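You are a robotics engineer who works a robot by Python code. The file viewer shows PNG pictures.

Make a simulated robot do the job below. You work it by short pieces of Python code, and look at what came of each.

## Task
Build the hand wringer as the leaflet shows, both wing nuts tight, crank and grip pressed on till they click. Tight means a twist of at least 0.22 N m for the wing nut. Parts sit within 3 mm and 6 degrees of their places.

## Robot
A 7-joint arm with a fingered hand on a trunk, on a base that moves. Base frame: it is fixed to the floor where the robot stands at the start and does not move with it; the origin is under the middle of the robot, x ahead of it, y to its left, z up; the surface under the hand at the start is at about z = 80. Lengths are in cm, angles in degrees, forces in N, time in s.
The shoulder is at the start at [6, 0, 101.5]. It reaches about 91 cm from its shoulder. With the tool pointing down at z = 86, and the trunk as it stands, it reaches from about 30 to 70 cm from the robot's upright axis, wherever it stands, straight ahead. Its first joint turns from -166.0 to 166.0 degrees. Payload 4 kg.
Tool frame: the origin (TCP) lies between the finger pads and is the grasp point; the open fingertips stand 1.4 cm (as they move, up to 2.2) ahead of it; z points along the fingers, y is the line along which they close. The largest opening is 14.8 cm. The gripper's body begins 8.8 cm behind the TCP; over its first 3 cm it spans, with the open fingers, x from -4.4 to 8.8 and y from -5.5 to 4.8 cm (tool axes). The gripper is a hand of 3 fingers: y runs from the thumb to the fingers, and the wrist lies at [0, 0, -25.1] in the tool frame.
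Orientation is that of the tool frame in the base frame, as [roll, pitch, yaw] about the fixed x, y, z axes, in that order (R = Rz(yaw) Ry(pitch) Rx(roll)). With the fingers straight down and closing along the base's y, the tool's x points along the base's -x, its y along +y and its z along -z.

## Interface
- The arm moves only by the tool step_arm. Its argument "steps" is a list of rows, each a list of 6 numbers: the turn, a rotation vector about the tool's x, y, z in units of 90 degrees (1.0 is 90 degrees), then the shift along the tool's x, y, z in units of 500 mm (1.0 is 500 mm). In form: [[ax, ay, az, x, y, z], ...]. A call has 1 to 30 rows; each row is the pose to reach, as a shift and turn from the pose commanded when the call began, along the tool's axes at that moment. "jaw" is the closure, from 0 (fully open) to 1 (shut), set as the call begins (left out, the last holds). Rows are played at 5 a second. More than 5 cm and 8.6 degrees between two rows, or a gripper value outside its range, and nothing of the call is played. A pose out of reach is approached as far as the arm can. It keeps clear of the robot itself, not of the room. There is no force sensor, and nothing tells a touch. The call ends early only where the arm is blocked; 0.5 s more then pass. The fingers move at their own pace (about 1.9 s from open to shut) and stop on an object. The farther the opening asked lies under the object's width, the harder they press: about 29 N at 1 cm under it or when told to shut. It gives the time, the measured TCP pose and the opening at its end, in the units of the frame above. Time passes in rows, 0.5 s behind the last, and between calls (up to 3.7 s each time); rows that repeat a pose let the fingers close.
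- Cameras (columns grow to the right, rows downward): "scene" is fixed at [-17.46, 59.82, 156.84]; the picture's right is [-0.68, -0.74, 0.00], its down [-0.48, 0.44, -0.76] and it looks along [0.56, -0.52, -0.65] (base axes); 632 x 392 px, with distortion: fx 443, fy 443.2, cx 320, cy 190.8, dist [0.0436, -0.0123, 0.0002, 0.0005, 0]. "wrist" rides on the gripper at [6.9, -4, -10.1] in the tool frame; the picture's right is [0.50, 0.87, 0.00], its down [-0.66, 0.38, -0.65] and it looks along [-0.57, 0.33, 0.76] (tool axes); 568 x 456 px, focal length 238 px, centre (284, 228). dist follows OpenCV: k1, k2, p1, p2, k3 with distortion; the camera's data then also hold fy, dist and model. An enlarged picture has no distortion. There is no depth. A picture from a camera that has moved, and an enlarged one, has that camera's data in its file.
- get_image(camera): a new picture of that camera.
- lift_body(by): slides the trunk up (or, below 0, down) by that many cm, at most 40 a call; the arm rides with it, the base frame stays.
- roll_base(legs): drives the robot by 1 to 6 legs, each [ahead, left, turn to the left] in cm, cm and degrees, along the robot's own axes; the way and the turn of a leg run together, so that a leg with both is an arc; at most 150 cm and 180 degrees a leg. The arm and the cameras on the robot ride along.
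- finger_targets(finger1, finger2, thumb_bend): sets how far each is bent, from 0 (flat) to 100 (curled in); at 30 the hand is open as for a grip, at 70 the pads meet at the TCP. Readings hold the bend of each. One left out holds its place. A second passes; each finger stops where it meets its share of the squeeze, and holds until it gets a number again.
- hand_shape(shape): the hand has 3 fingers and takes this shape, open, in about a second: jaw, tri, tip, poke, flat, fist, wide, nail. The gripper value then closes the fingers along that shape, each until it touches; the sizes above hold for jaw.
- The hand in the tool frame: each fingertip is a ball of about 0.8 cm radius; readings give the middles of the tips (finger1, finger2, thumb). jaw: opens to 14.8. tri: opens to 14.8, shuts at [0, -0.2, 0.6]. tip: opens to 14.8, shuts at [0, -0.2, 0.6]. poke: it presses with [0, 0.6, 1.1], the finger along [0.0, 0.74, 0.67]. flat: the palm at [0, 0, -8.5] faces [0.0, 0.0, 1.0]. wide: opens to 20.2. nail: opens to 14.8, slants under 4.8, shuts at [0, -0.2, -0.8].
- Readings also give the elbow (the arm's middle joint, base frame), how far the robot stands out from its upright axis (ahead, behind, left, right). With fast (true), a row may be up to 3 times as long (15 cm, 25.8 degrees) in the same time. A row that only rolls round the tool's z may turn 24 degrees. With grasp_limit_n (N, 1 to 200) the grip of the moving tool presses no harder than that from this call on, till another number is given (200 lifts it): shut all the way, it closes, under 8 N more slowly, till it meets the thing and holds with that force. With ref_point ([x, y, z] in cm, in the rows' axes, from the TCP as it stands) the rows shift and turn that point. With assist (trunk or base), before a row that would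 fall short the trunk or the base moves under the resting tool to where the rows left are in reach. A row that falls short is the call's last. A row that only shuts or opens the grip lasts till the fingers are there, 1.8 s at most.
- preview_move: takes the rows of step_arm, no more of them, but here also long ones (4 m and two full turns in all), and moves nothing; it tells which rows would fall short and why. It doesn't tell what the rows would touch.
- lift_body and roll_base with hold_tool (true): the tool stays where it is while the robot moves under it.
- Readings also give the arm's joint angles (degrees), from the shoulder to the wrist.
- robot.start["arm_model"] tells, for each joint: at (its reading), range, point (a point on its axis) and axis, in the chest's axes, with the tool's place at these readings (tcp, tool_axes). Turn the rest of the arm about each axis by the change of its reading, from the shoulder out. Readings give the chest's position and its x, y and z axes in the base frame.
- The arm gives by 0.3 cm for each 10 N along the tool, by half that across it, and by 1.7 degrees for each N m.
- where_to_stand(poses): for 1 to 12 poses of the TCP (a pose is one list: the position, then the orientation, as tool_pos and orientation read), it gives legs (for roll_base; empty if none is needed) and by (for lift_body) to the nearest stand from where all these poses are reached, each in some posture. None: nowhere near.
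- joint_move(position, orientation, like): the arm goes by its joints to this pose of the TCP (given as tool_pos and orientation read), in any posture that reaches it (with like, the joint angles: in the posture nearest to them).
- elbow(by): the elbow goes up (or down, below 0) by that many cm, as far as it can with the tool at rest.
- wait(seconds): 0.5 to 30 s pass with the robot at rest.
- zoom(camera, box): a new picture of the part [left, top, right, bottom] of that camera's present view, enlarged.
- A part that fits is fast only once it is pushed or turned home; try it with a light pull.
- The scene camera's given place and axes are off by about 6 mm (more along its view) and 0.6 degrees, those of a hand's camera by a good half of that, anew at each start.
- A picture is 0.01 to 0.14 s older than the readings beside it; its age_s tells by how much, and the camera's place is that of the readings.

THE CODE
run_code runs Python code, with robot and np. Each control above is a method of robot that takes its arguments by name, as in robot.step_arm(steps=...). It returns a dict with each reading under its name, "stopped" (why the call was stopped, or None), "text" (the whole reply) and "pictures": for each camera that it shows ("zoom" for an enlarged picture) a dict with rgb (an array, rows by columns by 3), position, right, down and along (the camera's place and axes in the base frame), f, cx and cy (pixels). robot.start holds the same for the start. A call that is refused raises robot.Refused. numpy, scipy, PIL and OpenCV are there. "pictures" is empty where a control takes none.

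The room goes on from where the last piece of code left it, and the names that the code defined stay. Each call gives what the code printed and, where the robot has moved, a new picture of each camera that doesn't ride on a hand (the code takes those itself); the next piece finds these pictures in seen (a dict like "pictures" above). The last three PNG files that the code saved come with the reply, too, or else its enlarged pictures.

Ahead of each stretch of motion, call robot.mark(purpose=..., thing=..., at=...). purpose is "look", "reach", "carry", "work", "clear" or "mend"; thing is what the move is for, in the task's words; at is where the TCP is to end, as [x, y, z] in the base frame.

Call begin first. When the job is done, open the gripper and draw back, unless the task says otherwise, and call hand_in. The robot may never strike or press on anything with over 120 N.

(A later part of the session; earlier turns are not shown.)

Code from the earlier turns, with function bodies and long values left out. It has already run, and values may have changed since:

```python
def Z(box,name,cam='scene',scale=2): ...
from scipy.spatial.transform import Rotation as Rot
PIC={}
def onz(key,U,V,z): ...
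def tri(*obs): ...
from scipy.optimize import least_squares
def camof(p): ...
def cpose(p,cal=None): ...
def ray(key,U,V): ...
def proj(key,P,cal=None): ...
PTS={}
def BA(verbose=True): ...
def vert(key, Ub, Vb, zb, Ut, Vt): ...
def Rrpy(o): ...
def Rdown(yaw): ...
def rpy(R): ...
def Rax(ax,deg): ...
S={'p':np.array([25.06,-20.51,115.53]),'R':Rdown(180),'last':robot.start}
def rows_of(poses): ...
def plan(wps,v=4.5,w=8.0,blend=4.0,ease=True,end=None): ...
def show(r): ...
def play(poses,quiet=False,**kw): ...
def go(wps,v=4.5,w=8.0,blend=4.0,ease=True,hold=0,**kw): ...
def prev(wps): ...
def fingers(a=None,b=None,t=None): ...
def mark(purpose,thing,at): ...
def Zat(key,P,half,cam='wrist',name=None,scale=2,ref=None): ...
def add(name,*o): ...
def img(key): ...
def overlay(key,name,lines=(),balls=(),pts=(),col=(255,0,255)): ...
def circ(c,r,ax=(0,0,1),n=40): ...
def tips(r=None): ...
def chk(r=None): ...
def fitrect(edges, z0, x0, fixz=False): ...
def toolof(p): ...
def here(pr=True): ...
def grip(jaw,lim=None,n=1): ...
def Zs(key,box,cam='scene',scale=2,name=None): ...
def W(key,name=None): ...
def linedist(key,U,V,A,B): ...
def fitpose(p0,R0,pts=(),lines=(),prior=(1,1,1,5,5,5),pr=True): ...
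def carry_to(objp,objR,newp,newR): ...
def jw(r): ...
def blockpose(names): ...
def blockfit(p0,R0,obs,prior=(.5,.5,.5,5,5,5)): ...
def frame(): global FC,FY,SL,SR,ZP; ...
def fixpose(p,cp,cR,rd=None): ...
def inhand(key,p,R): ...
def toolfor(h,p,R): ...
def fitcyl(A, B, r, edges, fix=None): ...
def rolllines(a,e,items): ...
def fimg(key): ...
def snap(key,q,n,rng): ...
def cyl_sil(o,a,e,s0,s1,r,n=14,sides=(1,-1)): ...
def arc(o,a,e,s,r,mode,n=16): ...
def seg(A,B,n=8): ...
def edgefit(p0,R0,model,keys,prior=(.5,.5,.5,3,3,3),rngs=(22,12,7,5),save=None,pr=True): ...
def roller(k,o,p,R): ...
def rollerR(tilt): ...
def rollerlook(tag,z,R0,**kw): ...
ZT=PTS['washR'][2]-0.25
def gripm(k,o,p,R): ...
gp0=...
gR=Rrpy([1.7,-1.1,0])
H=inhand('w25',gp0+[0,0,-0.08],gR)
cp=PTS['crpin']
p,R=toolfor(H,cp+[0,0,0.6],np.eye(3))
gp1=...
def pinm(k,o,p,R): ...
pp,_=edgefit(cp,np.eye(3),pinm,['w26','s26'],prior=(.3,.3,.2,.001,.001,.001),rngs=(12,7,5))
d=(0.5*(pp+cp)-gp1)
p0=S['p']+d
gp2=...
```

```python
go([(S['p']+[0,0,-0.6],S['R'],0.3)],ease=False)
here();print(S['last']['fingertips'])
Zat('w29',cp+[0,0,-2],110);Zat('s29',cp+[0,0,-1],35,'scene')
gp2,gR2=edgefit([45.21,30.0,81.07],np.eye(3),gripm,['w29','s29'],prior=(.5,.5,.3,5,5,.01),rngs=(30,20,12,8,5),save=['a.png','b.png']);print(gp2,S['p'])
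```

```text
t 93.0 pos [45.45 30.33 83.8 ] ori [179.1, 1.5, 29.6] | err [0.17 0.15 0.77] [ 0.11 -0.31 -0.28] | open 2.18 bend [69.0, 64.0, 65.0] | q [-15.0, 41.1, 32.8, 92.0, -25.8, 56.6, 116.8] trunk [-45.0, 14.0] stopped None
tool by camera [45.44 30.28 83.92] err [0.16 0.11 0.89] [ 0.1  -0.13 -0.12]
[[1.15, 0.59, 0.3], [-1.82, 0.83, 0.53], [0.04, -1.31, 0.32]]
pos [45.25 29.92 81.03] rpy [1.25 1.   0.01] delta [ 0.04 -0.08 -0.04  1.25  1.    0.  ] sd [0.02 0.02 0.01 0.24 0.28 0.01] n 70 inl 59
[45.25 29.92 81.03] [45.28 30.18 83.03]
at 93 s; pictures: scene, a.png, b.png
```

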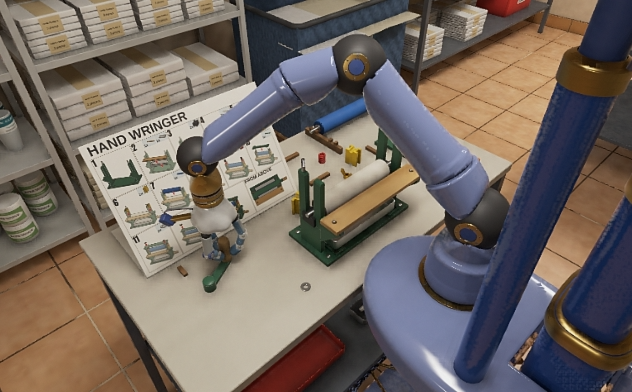

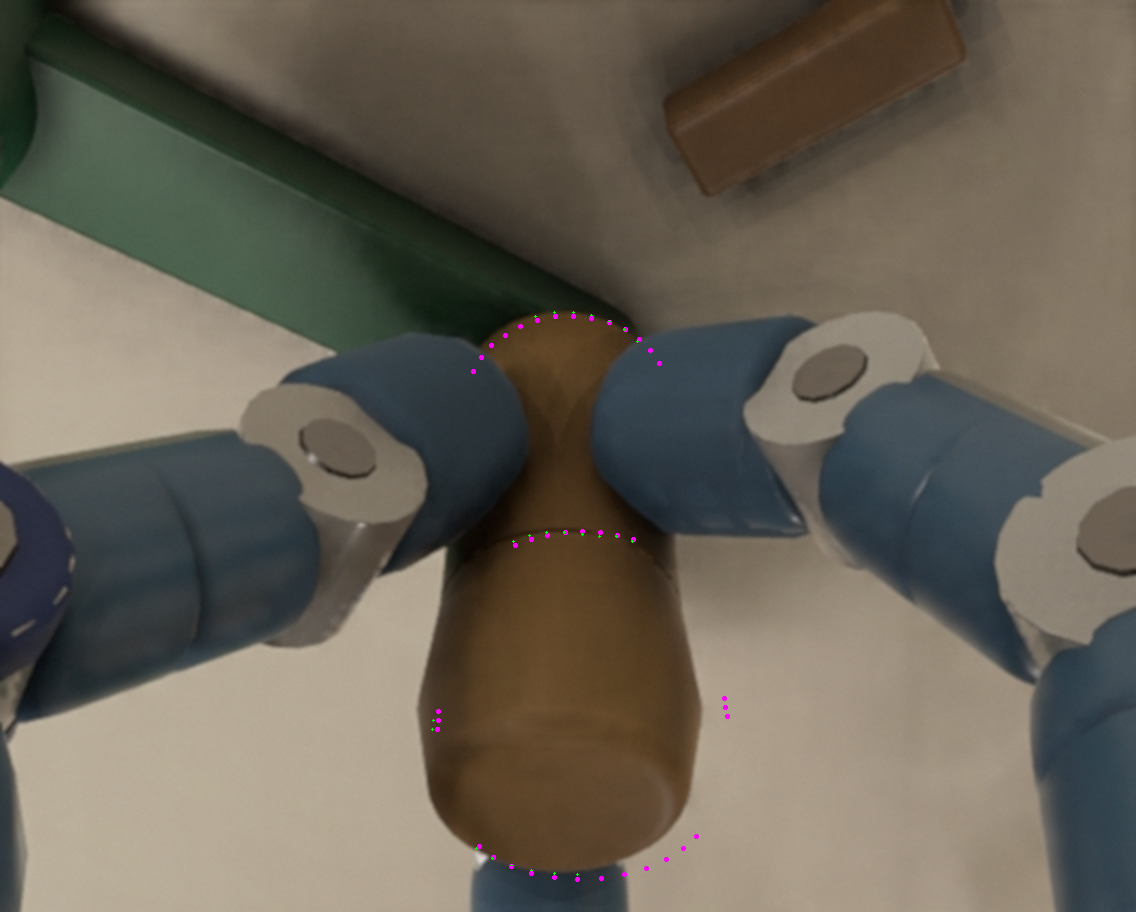

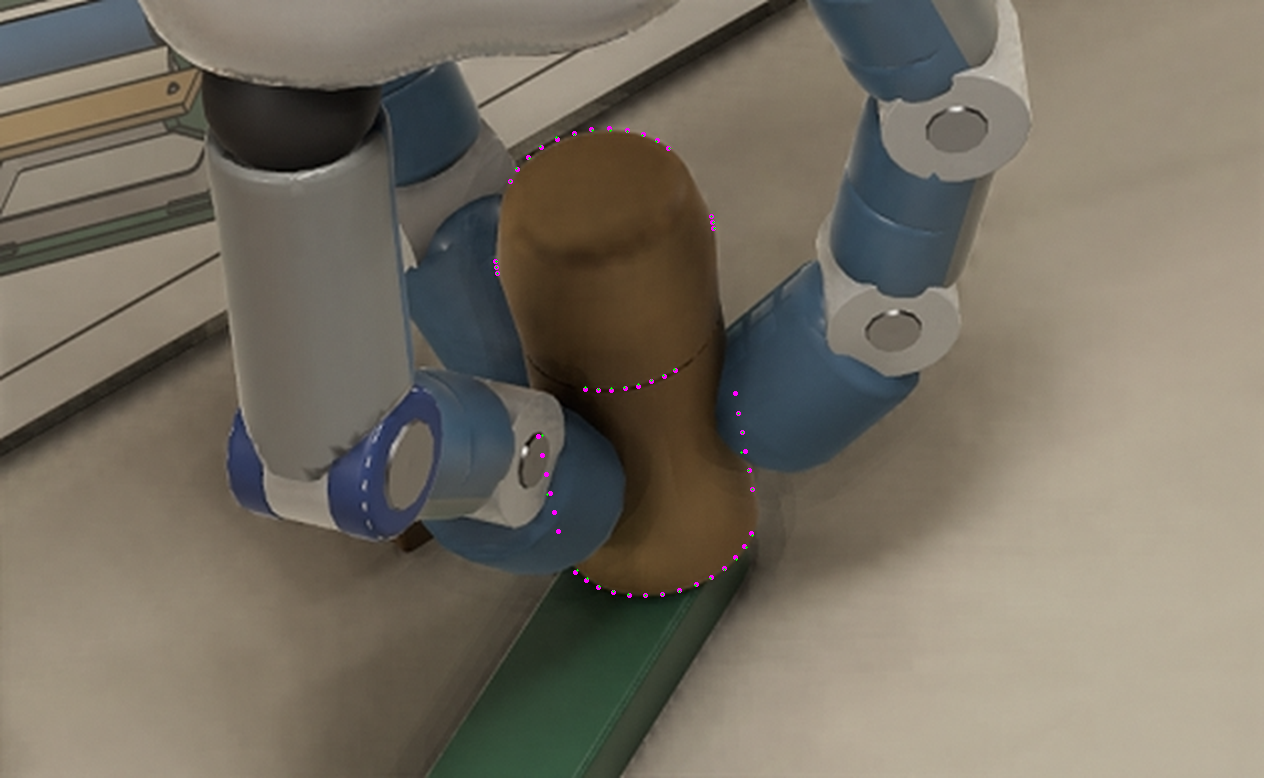

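```python
go([([S['p'][0]+0.08,S['p'][1],84.9],S['R'],0.6)],ease=False)
here();print(S['last']['fingertips'])
Zat('w30',cp+[-1,2,-2],130,name='c.png');Zat('s30',cp+[0,0,-1],35,'scene','a.png');Zat('s30b',[43.4,33.3,82],35,'scene','b.png')
```

```text
t 94.3 pos [45.49 30.16 84.89] ori [179.1, 1.8, 29.9] | err [ 0.13 -0.02 -0.01] [-0.04 -0.05  0.02] | open 2.13 bend [69.0, 64.0, 65.0] | q [-14.8, 39.9, 33.1, 91.7, -24.9, 57.9, 116.1] trunk [-45.0, 14.0] stopped None
tool by camera [45.28 30.27 84.77] err [-0.09  0.09 -0.13] [-0.06  0.12 -0.06]
[[1.2, 0.53, 0.32], [-1.73, 0.85, 0.66], [0.04, -1.31, 0.32]]
at 94 s; pictures: scene, c.png, a.png, b.png
```

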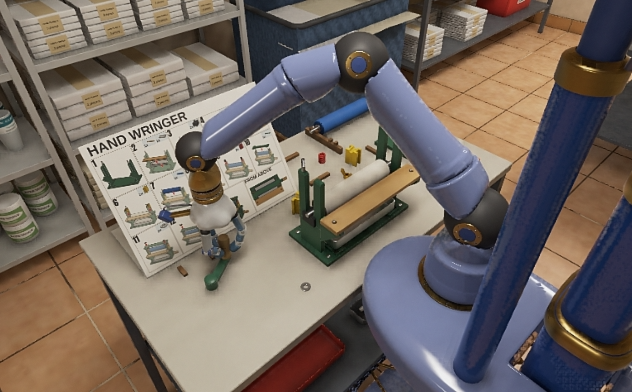

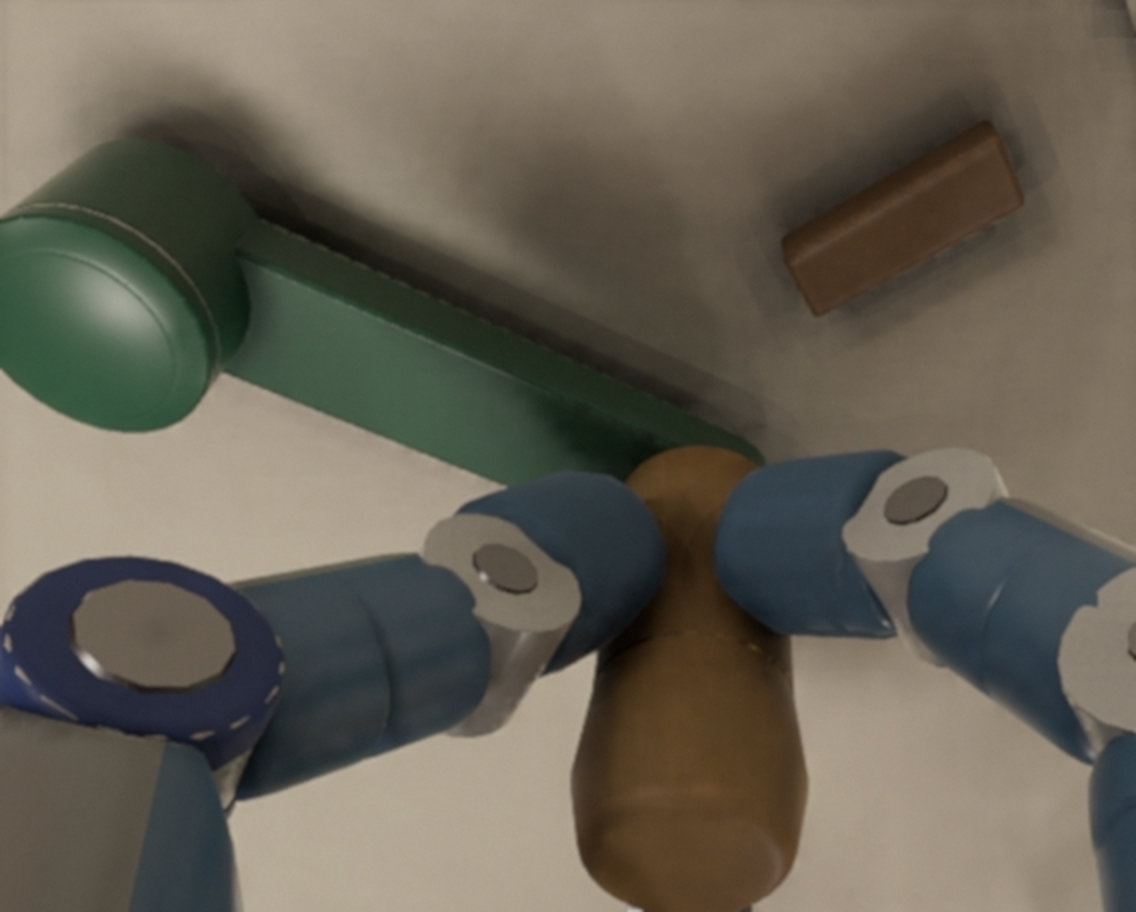

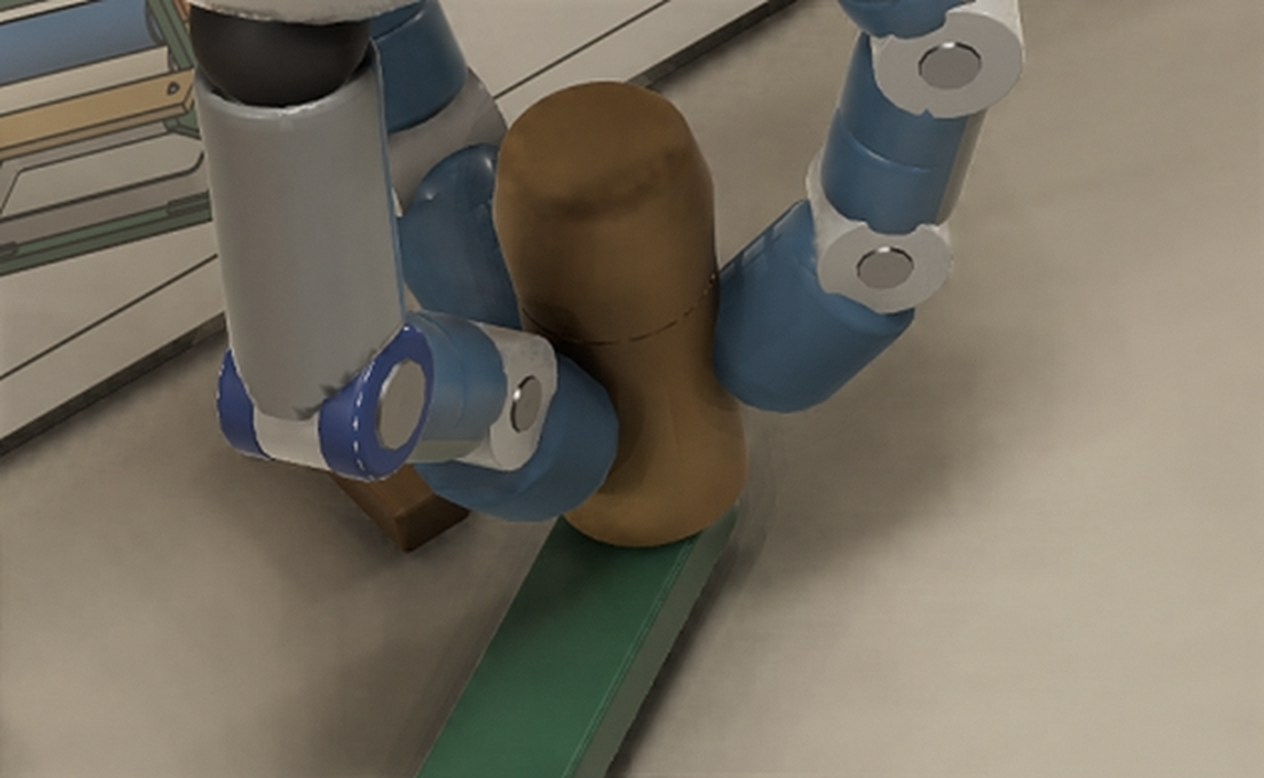

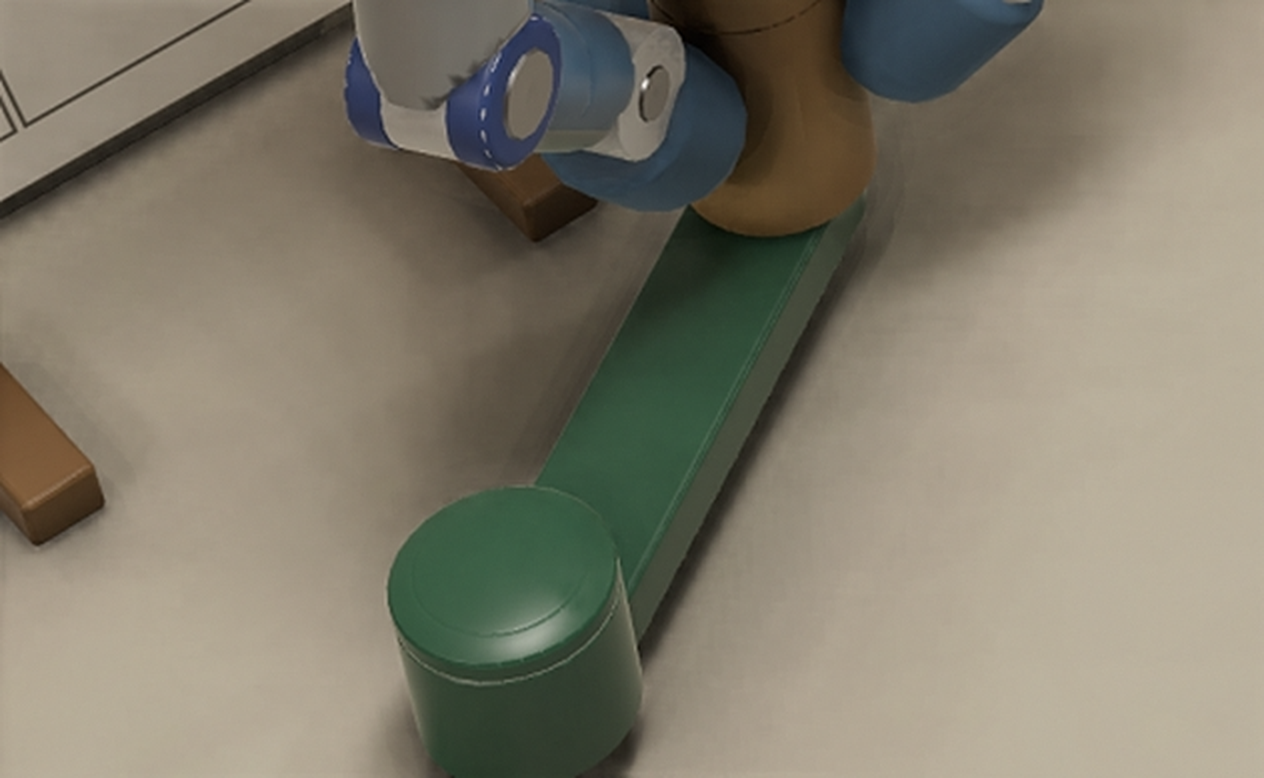

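```python
print('hub top now',tri(('s30b',503,577),('w30',100,322)),PTS['hub_top'])
go([(S['p']+[0,0,-0.95],S['R'],0.5)],ease=False)
mark('clear','grip',S['p']+[0,0,6])
grip(jw(3.0))
ht=PTS['hub_top'];u=cp-ht;cyaw=np.degrees(np.arctan2(u[1],u[0]));print(cyaw)
R=Rdown(cyaw+90)
go([(S['p']+[0,0,5.6],S['R'],2.2)],ease=False)
mark('reach','crank',[ht[0],ht[1],82.3])
go([([ht[0]+0.5,ht[1]-1,89.5],R,3.0),([ht[0],ht[1],87],R,2.0)],blend=1.5)
here()
Zat('w31',ht+[1,-2,-1],100,name='a.png');Zat('s31',[43.4,33.3,82],40,'scene','b.png')
```

```text
hub top now (array([41.15, 36.22, 83.12]), [0.008764331047316129, 0.008764331047309244]) [41.53 36.57 82.44]
t 95.1 pos [45.49 30.24 83.98] ori [179.1, 1.7, 30.0] | err [0.13 0.06 0.03] [ 0.01 -0.14  0.12] | open 2.12 bend [69.0, 64.0, 65.0] | q [-15.0, 40.6, 32.6, 92.2, -25.3, 56.8, 116.3] trunk [-45.0, 14.0] stopped None
t 96.5 pos [45.47 30.25 83.95] ori [179.1, 1.7, 30.0] | err [0.11 0.07 0.  ] [ 0.01 -0.14  0.12] | open 4.47 bend [59.0, 58.0, 58.0] | q [-15.0, 40.6, 32.6, 92.2, -25.3, 56.7, 116.3] trunk [-45.0, 14.0] stopped None
tips [[2.55, 1.45, 0.48], [-2.63, 1.48, 0.59], [-0.03, -2.91, 0.61]]
-60.28458773874109
t 97.6 pos [45.36 30.18 89.54] ori [179.2, 1.8, 29.9] | err [-0.    0.   -0.01] [ 0.05 -0.    0.01] | open 4.54 bend [59.0, 58.0, 58.0] | q [-13.2, 36.2, 35.5, 89.5, -22.8, 63.7, 114.5] trunk [-45.0, 14.0] stopped None
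t 99.1 pos [41.49 36.53 86.99] ori [179.8, 0.2, 29.7] | err [-0.04 -0.04 -0.01] [-0.27  0.07 -0.02] | open 4.54 bend [59.0, 58.0, 58.0] | q [-21.7, 39.6, 35.6, 89.2, -25.7, 59.7, 124.5] trunk [-45.0, 14.0] stopped None
tool by camera [41.5  36.44 86.9 ] err [-0.03 -0.13 -0.1 ] [-0.26 -0.01  0.12]
at 99 s; pictures: scene, a.png, b.png
```

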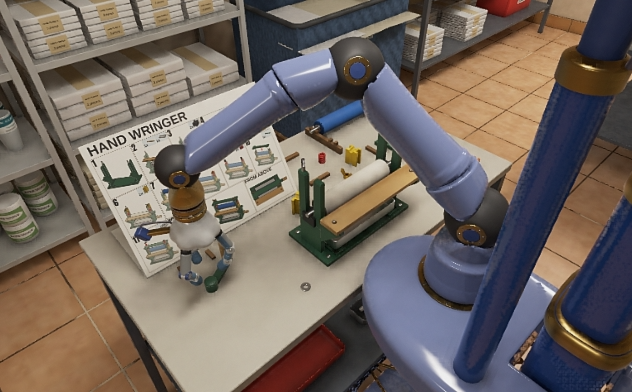

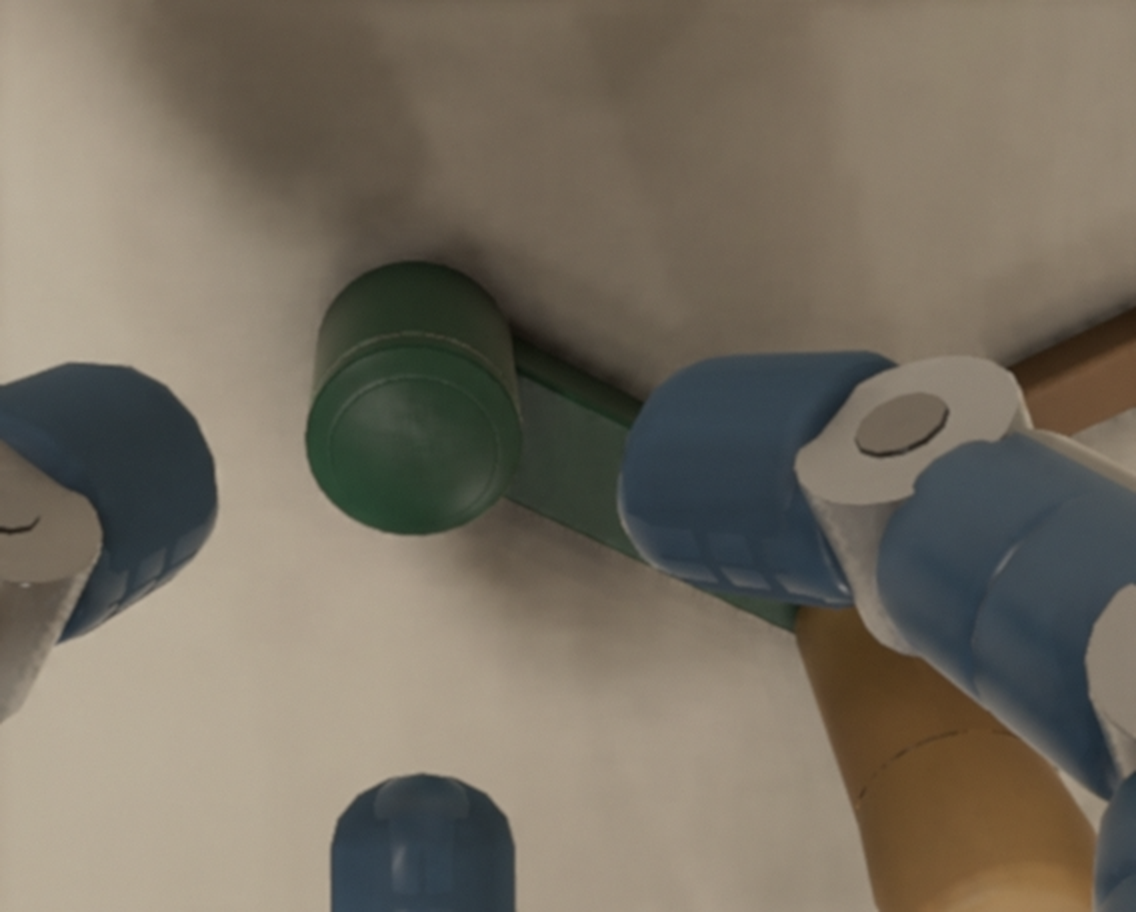

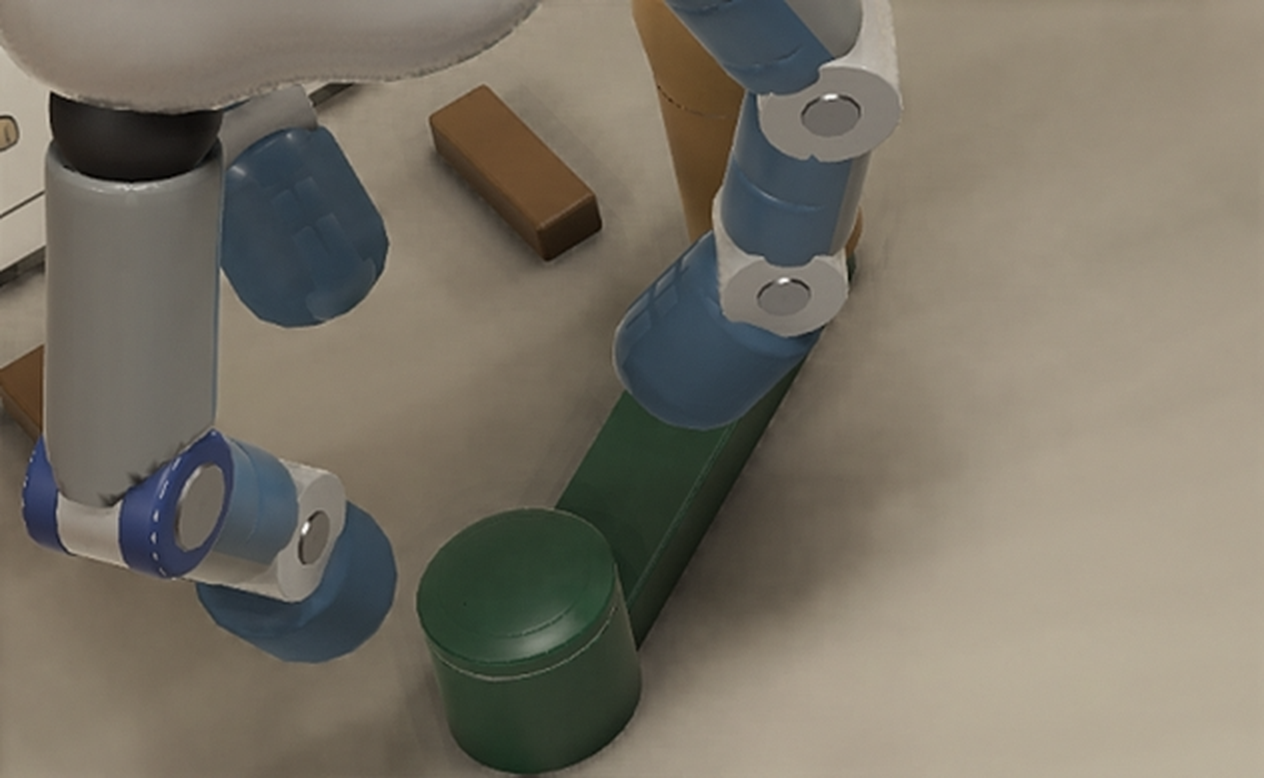

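```python
CK=dict(r=1.37,hs=2.0,ht=2.22,aw=0.8,at=0.85,L=7.62)
def crankm(k,o,p,R):
    # origin: hub axis at the underside; x toward the pin; z up
    e=R[:,2];X=lambda *v:p+R@np.array(v,float);r=CK['r']
    m=arc(o,p,e,0.03,r-0.01,'near',14)+arc(o,p,e,CK['hs'],r,'near',14)+arc(o,p,e,CK['ht'],r-0.02,'far',12)+cyl_sil(o,p,e,0.2,2.0,r,5)
    s=1 if (o-p)@R[:,1]>0 else -1
    m+=seg(X(1.3,s*CK['aw'],0.03),X(6.5,s*CK['aw'],0.03),12)+seg(X(1.3,-s*(CK['aw']-0.02),CK['at']-0.03),X(6.5,-s*(CK['aw']-0.02),CK['at']-0.03),12)
    return m
c0,cR0=edgefit([41.53,36.57,ZT],Rax([0,0,1],cyaw),crankm,['s_cr','w26f','w2b','w11'],prior=(.5,.5,.3,5,5,5),rngs=(12,7,5),save=['a.png',None,None,None])
c1,cR1=edgefit([41.15,36.22,ZT+0.68],Rax([0,0,1],cyaw+4),crankm,['s30b','w30'],prior=(.5,.5,.3,5,5,5),rngs=(50,30,15,7,5),save=['b.png','c.png'])
g1,gR1=edgefit([45.3,30.0,82.0],np.eye(3),gripm,['w30','s30'],prior=(.5,.5,.3,5,5,.01),rngs=(40,25,12,8,5))
print('crank axis rest',cR0[:,2]*57.3,'lifted',cR1[:,2]*57.3,'grip axis',gR1[:,2]*57.3,'grip in crank',cR1.T@(g1-c1))
```

```text
pos [41.52 36.55 80.14] rpy [ -1.73  -0.24 -61.39] delta [-0.01 -0.02  0.11 -1.05  1.39 -1.11] sd [0.01 0.01 0.01 0.34 0.35 0.21] n 236 inl 166
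pos [41.07 36.33 81.05] rpy [  1.31   0.47 -58.76] delta [-0.08  0.11  0.34  1.1  -0.85 -2.48] sd [0.02 0.01 0.01 0.29 0.38 0.25] n 92 inl 70
pos [45.18 29.93 82.06] rpy [ 1.12 -1.2  -0.01] delta [-0.12 -0.07  0.06  1.12 -1.2  -0.  ] sd [0.02 0.01 0.01 0.17 0.22 0.01] n 76 inl 67
crank axis rest [ 1.4   1.04 57.27] lifted [-0.87 -1.08 57.28] grip axis [-1.2  -1.12 57.28] grip in crank [7.6  0.22 1.06]
at 99 s; pictures: a.png, b.png, c.png
```

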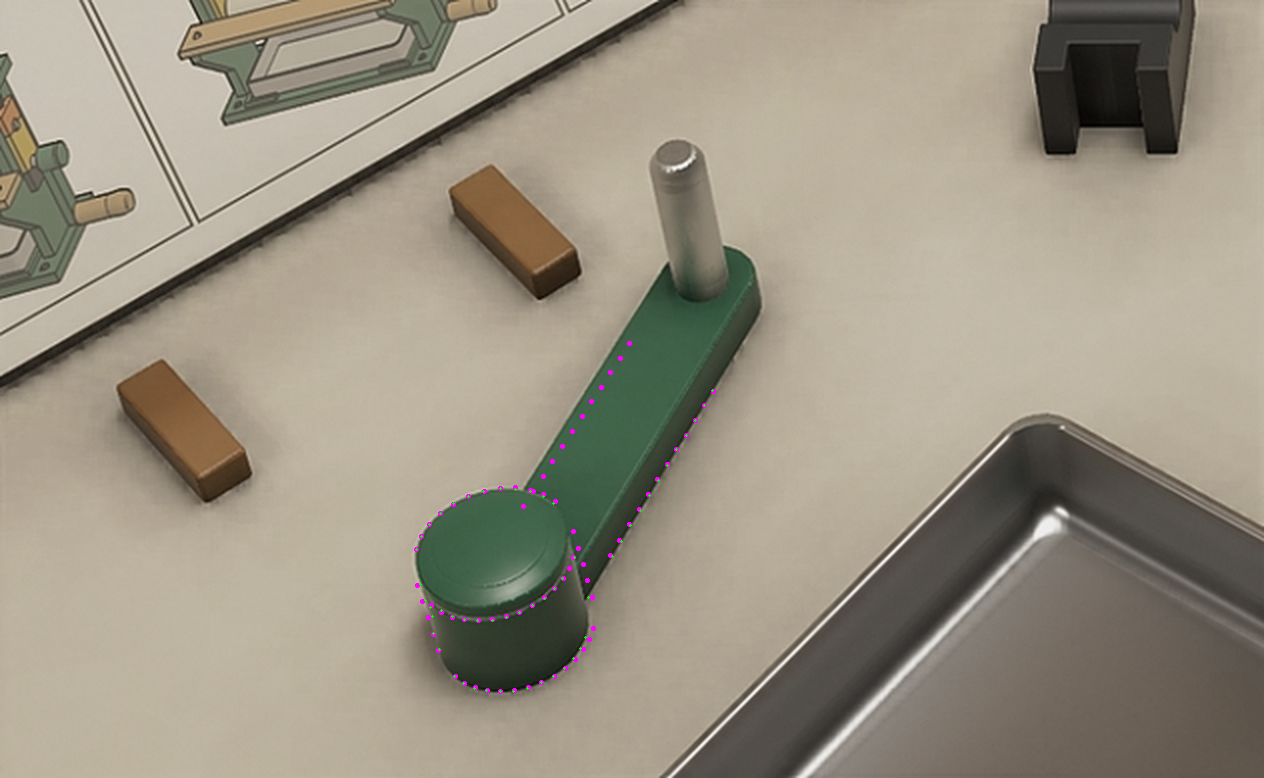

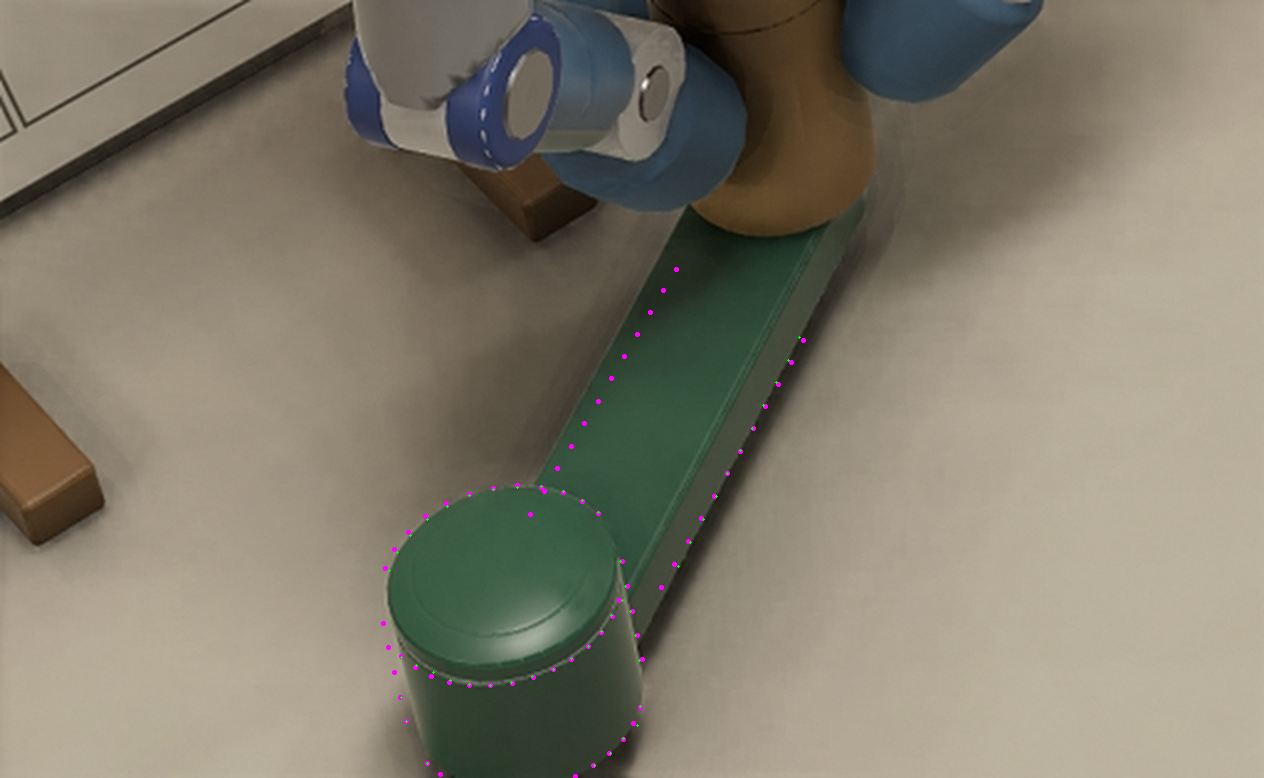

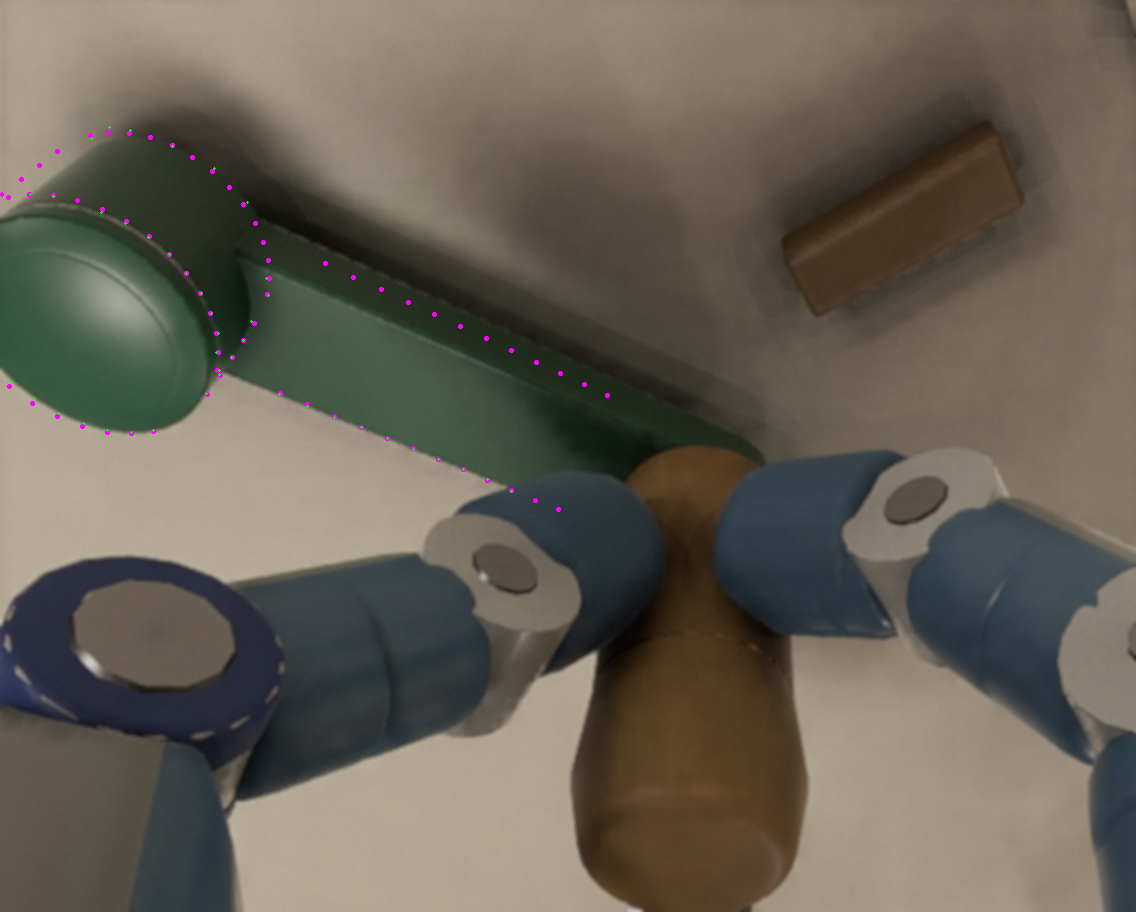

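```python
def rfit(key,pts,z):
    P=np.array([onz(key,U,V,z)[:2] for U,V in pts]);A=np.c_[2*P,np.ones(len(P))];s=np.linalg.lstsq(A,(P**2).sum(1),rcond=None)[0];return s[:2],np.sqrt(s[2]+s[0]**2+s[1]**2)
for z in (82.2,82.3,82.4): print(z,rfit('w31',[(306,440),(521,430),(415,533),(415,345),(345,510),(490,505)],z),rfit('s31',[(418,595),(616,570),(530,508),(505,660),(450,535),(590,630)],z))
print('bottom',rfit('w31',[(415,261),(335,298),(495,300),(375,270),(460,272)],ZT),rfit('s31',[(530,772),(445,730),(640,690),(600,748),(480,763)],ZT))
print('seam',[ (z,rfit('w31',[(415,333),(335,365),(495,365),(375,340),(460,342)],z),rfit('s31',[(505,680),(430,645),(618,605),(570,660),(460,672)],z)) for z in (82.0,82.1)])
Rc=Rax([0,0,1],cyaw);print([Rc.T@(onz('w26',U,V,80.9)-ht) for U,V in [(120,87),(535,300),(235,5),(520,170)]])
```

```text
82.2 (array([41.14, 36.16]), np.float64(1.300200022226433)) (array([41.47, 36.21]), np.float64(1.3016025274898537))
82.3 (array([41.17, 36.21]), np.float64(1.2912030484839034)) (array([41.39, 36.24]), np.float64(1.2998418530861635))
82.4 (array([41.2 , 36.26]), np.float64(1.2822060747408426)) (array([41.31, 36.27]), np.float64(1.298081178684242))
bottom (array([41.16, 36.2 ]), np.float64(1.32121468912043)) (array([41.4 , 36.29]), np.float64(1.3319113560255116))
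seam [(82.0, (array([41.17, 36.18]), np.float64(1.3086908466510414)), (array([41.35, 36.27]), np.float64(1.3017468303940296))), (82.1, (array([41.2 , 36.23]), np.float64(1.299758733884362)), (array([41.27, 36.3 ]), np.float64(1.2999907117884029)))]
[array([ 1.09, -0.87, -1.54]), array([ 7.38, -0.86, -1.54]), array([ 2.09,  0.88, -1.54]), array([ 6.25,  0.8 , -1.54])]
at 99 s; pictures: none, as the robot has not moved
```

```python
CK.update(r=1.3,hs=2.1,ht=2.35,aw=0.88,at=0.9)
c0,cR0=edgefit([41.53,36.57,ZT],Rax([0,0,1],cyaw),crankm,['s_cr','w26f','w2b','w11'],prior=(.5,.5,.3,5,5,5),rngs=(12,7,5))
c1,cR1=edgefit([41.15,36.22,ZT+0.8],Rax([0,0,1],cyaw+3),crankm,['s30b','w30'],prior=(.5,.5,.3,5,5,5),rngs=(30,15,7,5),save=['b.png','c.png'])
print('crank axis rest',cR0[:,2]*57.3,'lifted',cR1[:,2]*57.3,'grip axis',gR1[:,2]*57.3,'grip in crank',cR1.T@(g1-c1))
c2,cR2=edgefit([41.22,36.27,ZT],Rax([0,0,1],cyaw+3),crankm,['s31','w31'],prior=(.5,.5,.3,5,5,5),rngs=(20,12,7,5),save=['a.png',None])
```

```text
pos [41.55 36.58 80.08] rpy [ -0.59  -0.26 -60.27] delta [ 0.02  0.01  0.05 -0.52  0.39  0.01] sd [0.01 0.01 0.01 0.25 0.3  0.15] n 267 inl 237
pos [41.12 36.23 80.91] rpy [  0.92  -0.66 -56.82] delta [-0.03  0.01  0.07 -0.05 -1.13  0.47] sd [0.01 0.01 0.01 0.2  0.26 0.13] n 124 inl 111
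crank axis rest [ 0.39  0.52 57.3 ] lifted [-1.13  0.04 57.29] grip axis [-1.2  -1.12 57.28] grip in crank [ 7.51 -0.03  1.07]
pos [41.21 36.3  80.16] rpy [ -0.33  -0.64 -59.26] delta [-0.01  0.03  0.13 -0.72 -0.06 -1.98] sd [0.01 0.01 0.01 0.22 0.27 0.12] n 136 inl 127
at 99 s; pictures: b.png, c.png, a.png
```

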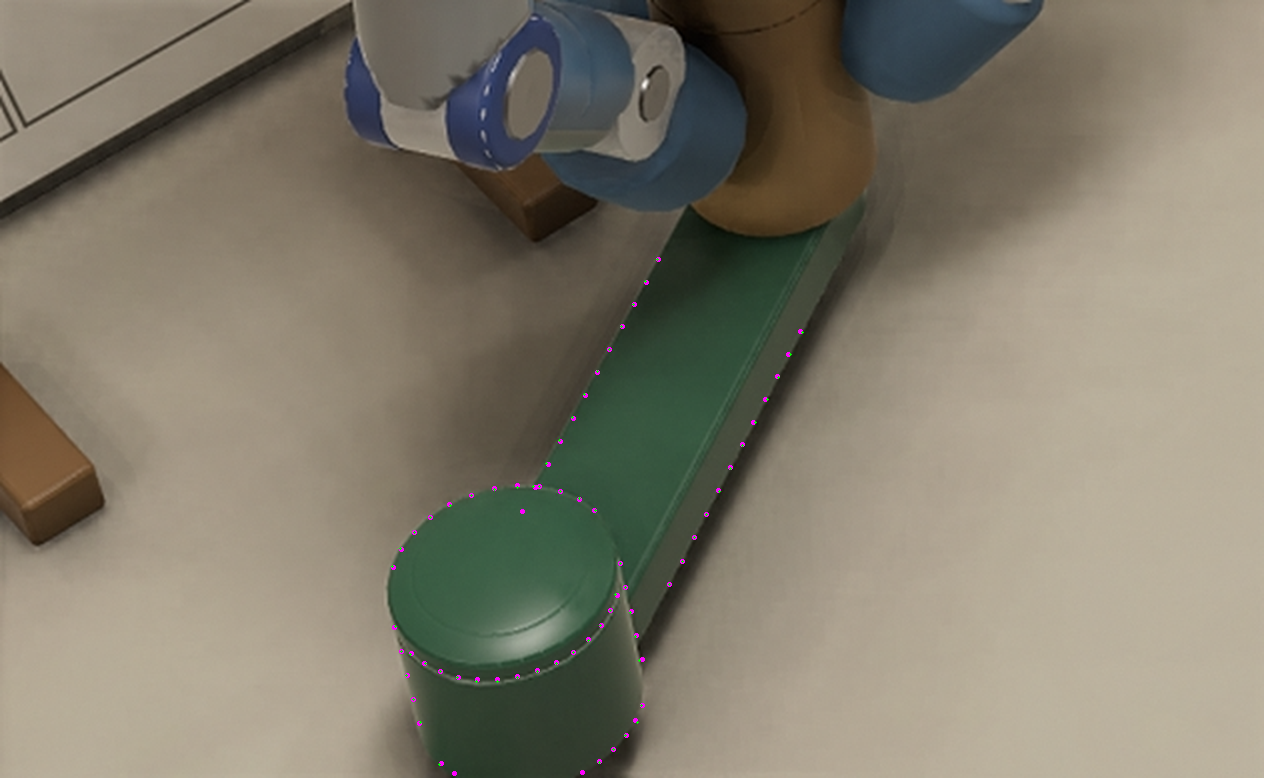

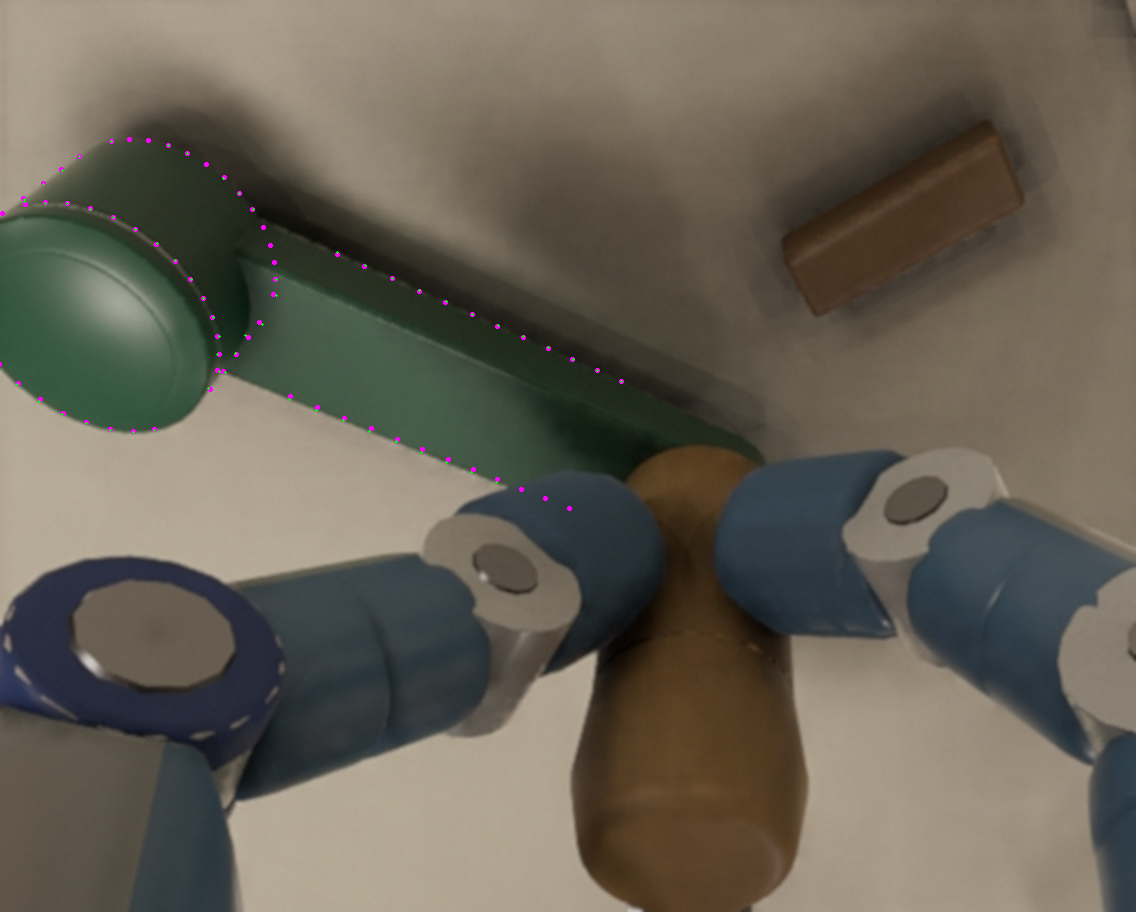

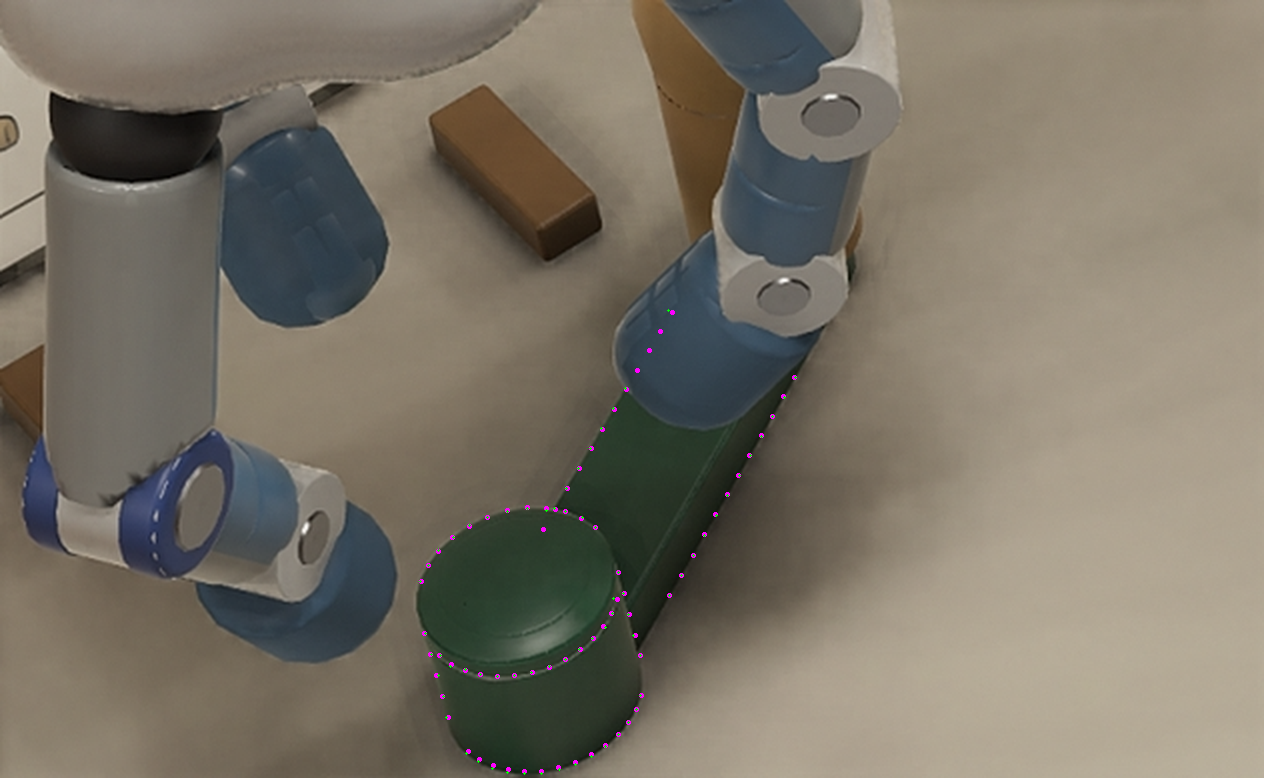

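```python
AM=robot.start['arm_model'];q0=np.array(AM['at']);AP=np.array(AM['point']);AX=np.array(AM['axis']);AX/=np.linalg.norm(AX,axis=1)[:,None];QR=np.array(AM['range'])
def fk(q,base=(0,0,101.5)):
    R=np.eye(3);t=np.zeros(3);pts=[]
    for i in range(7):
        pts.append(R@AP[i]+t);Ri=Rot.from_rotvec(AX[i]*np.radians(q[i]-q0[i])).as_matrix();t=R@(AP[i]-Ri@AP[i])+t;R=R@Ri
    return R@np.array(AM['tcp'])+t+base,R@np.array(AM['tool_axes']).T,np.array(pts)+base
print(fk(S['last']['joint angles'])[0],S['p'])
def ik(p,R,qi,base=(0,0,101.5)):
    def res(q):
        a,B,_=fk(q,base);return np.concatenate([a-p,Rot.from_matrix(B@R.T).as_rotvec()*30,(q-qi)*1e-4])
    s=least_squares(res,np.clip(qi,QR[:,0]+1,QR[:,1]-1),bounds=(QR[:,0],QR[:,1]));return s.x,np.linalg.norm(s.fun[:6])
RH=np.array([[1,0,0],[0,0,-1],[0,1,0]],float).T
print(rpy(RH))
rng=np.random.default_rng(0)
for by in (0,-15,-30):
  for py in (-15.5,-19):
    sol=[]
    for i in range(25):
        q,e=ik(np.array([35.3,py,90.7]),RH,np.array([rng.uniform(20,130),rng.uniform(0,100),rng.uniform(-100,100),rng.uniform(60,120),rng.uniform(-160,160),rng.uniform(-110,110),rng.uniform(-170,170)]),(0,by,101.5))
        if e<0.05: sol.append((np.minimum(q-QR[:,0],QR[:,1]-q).min(),q))
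    sol.sort(key=lambda a:-a[0]);print('base y',by,'tcp y',py,len(sol))
    for m,q in sol[:4]: print('  ',round(m),q.round(0),'elbow',fk(q,(0,by,101.5))[2][3])
r=prev([([41.2,36.3,82],Rdown(30)),([41.2,36.3,110],Rdown(30)),([42,0,112],Rax([1,0,0],30)@Rdown(10)),([37,-20,103],Rax([1,0,0],70)@Rdown(0)),([35.3,-19,90.7],RH),([35.3,-15.5,90.7],RH)])
print(robot.where_to_stand(poses=[[35.3,-19,90.7]+list(rpy(RH)),[35.3,-15.5,90.7]+list(rpy(RH))])['text'])
```

```text
[41.58 36.55 86.92] [41.53 36.57 87.  ]
[-90.   0.   0.]
base y 0 tcp y -15.5 18
   19 [95. 84. 66. 92.  3. 96. 66.] elbow [  6.15 -33.8  103.5 ]
   19 [94. 82. 63. 92.  5. 96. 63.] elbow [  6.71 -33.71 104.66]
   15 [ 84.  68.  44.  92.  20. 100.  46.] elbow [ 11.89 -31.8  111.55]
   13 [100. 105.  87.  92. -15.  98.  88.] elbow [  3.8  -32.66  92.89]
base y 0 tcp y -19 14
   13 [ 93.  83.  63.  84.   5. 102.  63.] elbow [  7.53 -33.72 104.17]
   13 [ 97.  94.  77.  84.  -5. 102.  76.] elbow [  5.44 -33.72  98.47]
   13 [ 93.  82.  62.  84.   6. 102.  63.] elbow [  7.62 -33.7  104.34]
   11 [ 86.  73.  48.  84.  16. 104.  51.] elbow [ 10.96 -32.64 109.04]
base y -15 tcp y -15.5 17
   29 [ 96.  86.  69. 118.   2.  69.  68.] elbow [  6.12 -48.84 102.5 ]
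   29 [ 88.  72.  57. 118.  17.  71.  51.] elbow [ 10.05 -47.52 110.01]
   29 [ 85.  67.  52. 118.  22.  73.  45.] elbow [ 11.8  -46.53 112.41]
   29 [ 75.  58.  40. 118.  32.  79.  33.] elbow [ 15.98 -43.56 116.72]
base y -15 tcp y -19 19
   34 [ 93.  78.  62. 113.  10.  76.  58.] elbow [  7.48 -48.37 107.03]
   34 [ 83.  64.  46. 113.  24.  81.  41.] elbow [ 12.66 -45.75 114.02]
   32 [ 79.  61.  42. 113.  27.  83.  38.] elbow [ 14.12 -44.79 115.4 ]
   32 [ 79.  61.  42. 113.  28.  83.  37.] elbow [ 14.29 -44.68 115.55]
base y -30 tcp y -15.5 13
   14 [ 82.  89.  68. 133.   7.  40.  63.] elbow [ 13.98 -62.9  100.98]
   14 [ 79.  82.  64. 133.  18.  42.  52.] elbow [ 15.52 -62.35 104.6 ]
   14 [ 72.  70.  56. 133.  37.  49.  34.] elbow [ 18.95 -59.71 111.32]
   14 [ 67.  64.  50. 133.  44.  53.  26.] elbow [ 20.74 -57.71 114.22]
base y -30 tcp y -19 18
   16 [ 91. 100.  74. 131. -13.  48.  83.] elbow [  9.14 -63.01  94.68]
   16 [  72.   64.   50.  131. -142.  -58. -149.] elbow [ 18.41 -58.79 114.3 ]
   16 [  71.   63.   49.  131. -141.  -59. -150.] elbow [ 18.75 -58.44 114.75]
   16 [ 82.  78.  62. 131.  19.  49.  51.] elbow [ 13.86 -62.51 106.79]
every row is in reach
fingertips at the last pose, as now bent (base frame): [[37.8, -15.0, 89.2], [32.7, -14.9, 89.2], [35.3, -15.0, 93.6]]
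legs: []
by: -10.0
at 99 s; pictures: scene
```

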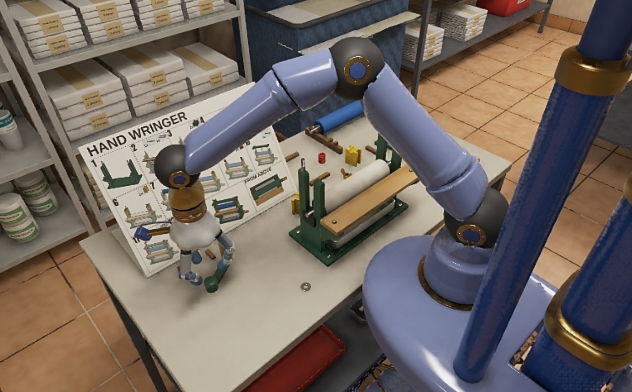

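```python
R=Rdown(30.7);G=np.array([41.24,36.33,82.0])
go([(G+[0,0,2.5],R,2.0),(G,R,1.2)],blend=1)
grip(1,40)
mark('carry','crank',[35.3,-16,90.7])
go([(G+[0,0,4],R,1.5)])
here();print(S['last']['fingertips'])
Zat('w32',G+[1.5,-2.5,3],120);Zat('s32',[43,33.3,86],40,'scene')
c3,cR3=edgefit([41.22,36.28,84.1],Rax([0,0,1],-59.3),crankm,['s32','w32'],prior=(.5,.5,.3,5,5,5),rngs=(40,25,12,7,5),save=['a.png','b.png'])
```

```text
t 100.4 pos [41.17 36.39 82.02] ori [179.7, 0.1, 30.5] | err [-0.07  0.06  0.02] [-0.31 -0.07 -0.2 ] | open 4.54 bend [59.0, 58.0, 58.0] | q [-23.3, 43.3, 32.8, 92.2, -28.0, 53.1, 125.7] trunk [-45.0, 14.0] stopped None
t 102.3 pos [41.17 36.41 81.99] ori [179.8, 0.1, 30.5] | err [-0.07  0.08 -0.01] [-0.22 -0.02 -0.2 ] | open 2.28 bend [65.0, 65.0, 64.0] | q [-23.3, 43.3, 32.8, 92.3, -28.0, 53.0, 125.7] trunk [-45.0, 14.0] stopped None
tips [[1.5, 0.77, 0.5], [-1.5, 0.87, 0.51], [-0.08, -1.73, 0.53]]
t 103.6 pos [41.4  36.32 85.98] ori [179.8, 0.0, 30.5] | err [ 0.16 -0.01 -0.02] [-0.17 -0.1  -0.2 ] | open 2.32 bend [65.0, 65.0, 64.0] | q [-22.3, 39.5, 34.2, 90.8, -25.3, 57.6, 123.6] trunk [-45.0, 14.0] stopped None
tool by camera [41.21 36.35 85.85] err [-0.03  0.02 -0.15] [-0.24 -0.05 -0.1 ]
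[[1.53, 0.91, 0.55], [-1.5, 0.87, 0.51], [0.04, -1.5, 0.49]]
pos [41.35 36.24 84.25] rpy [  0.06   2.44 -60.14] delta [ 0.13 -0.04  0.15  2.14  1.18 -0.84] sd [0.01 0.01 0.01 0.27 0.33 0.19] n 116 inl 101
at 104 s; pictures: scene, a.png, b.png
```

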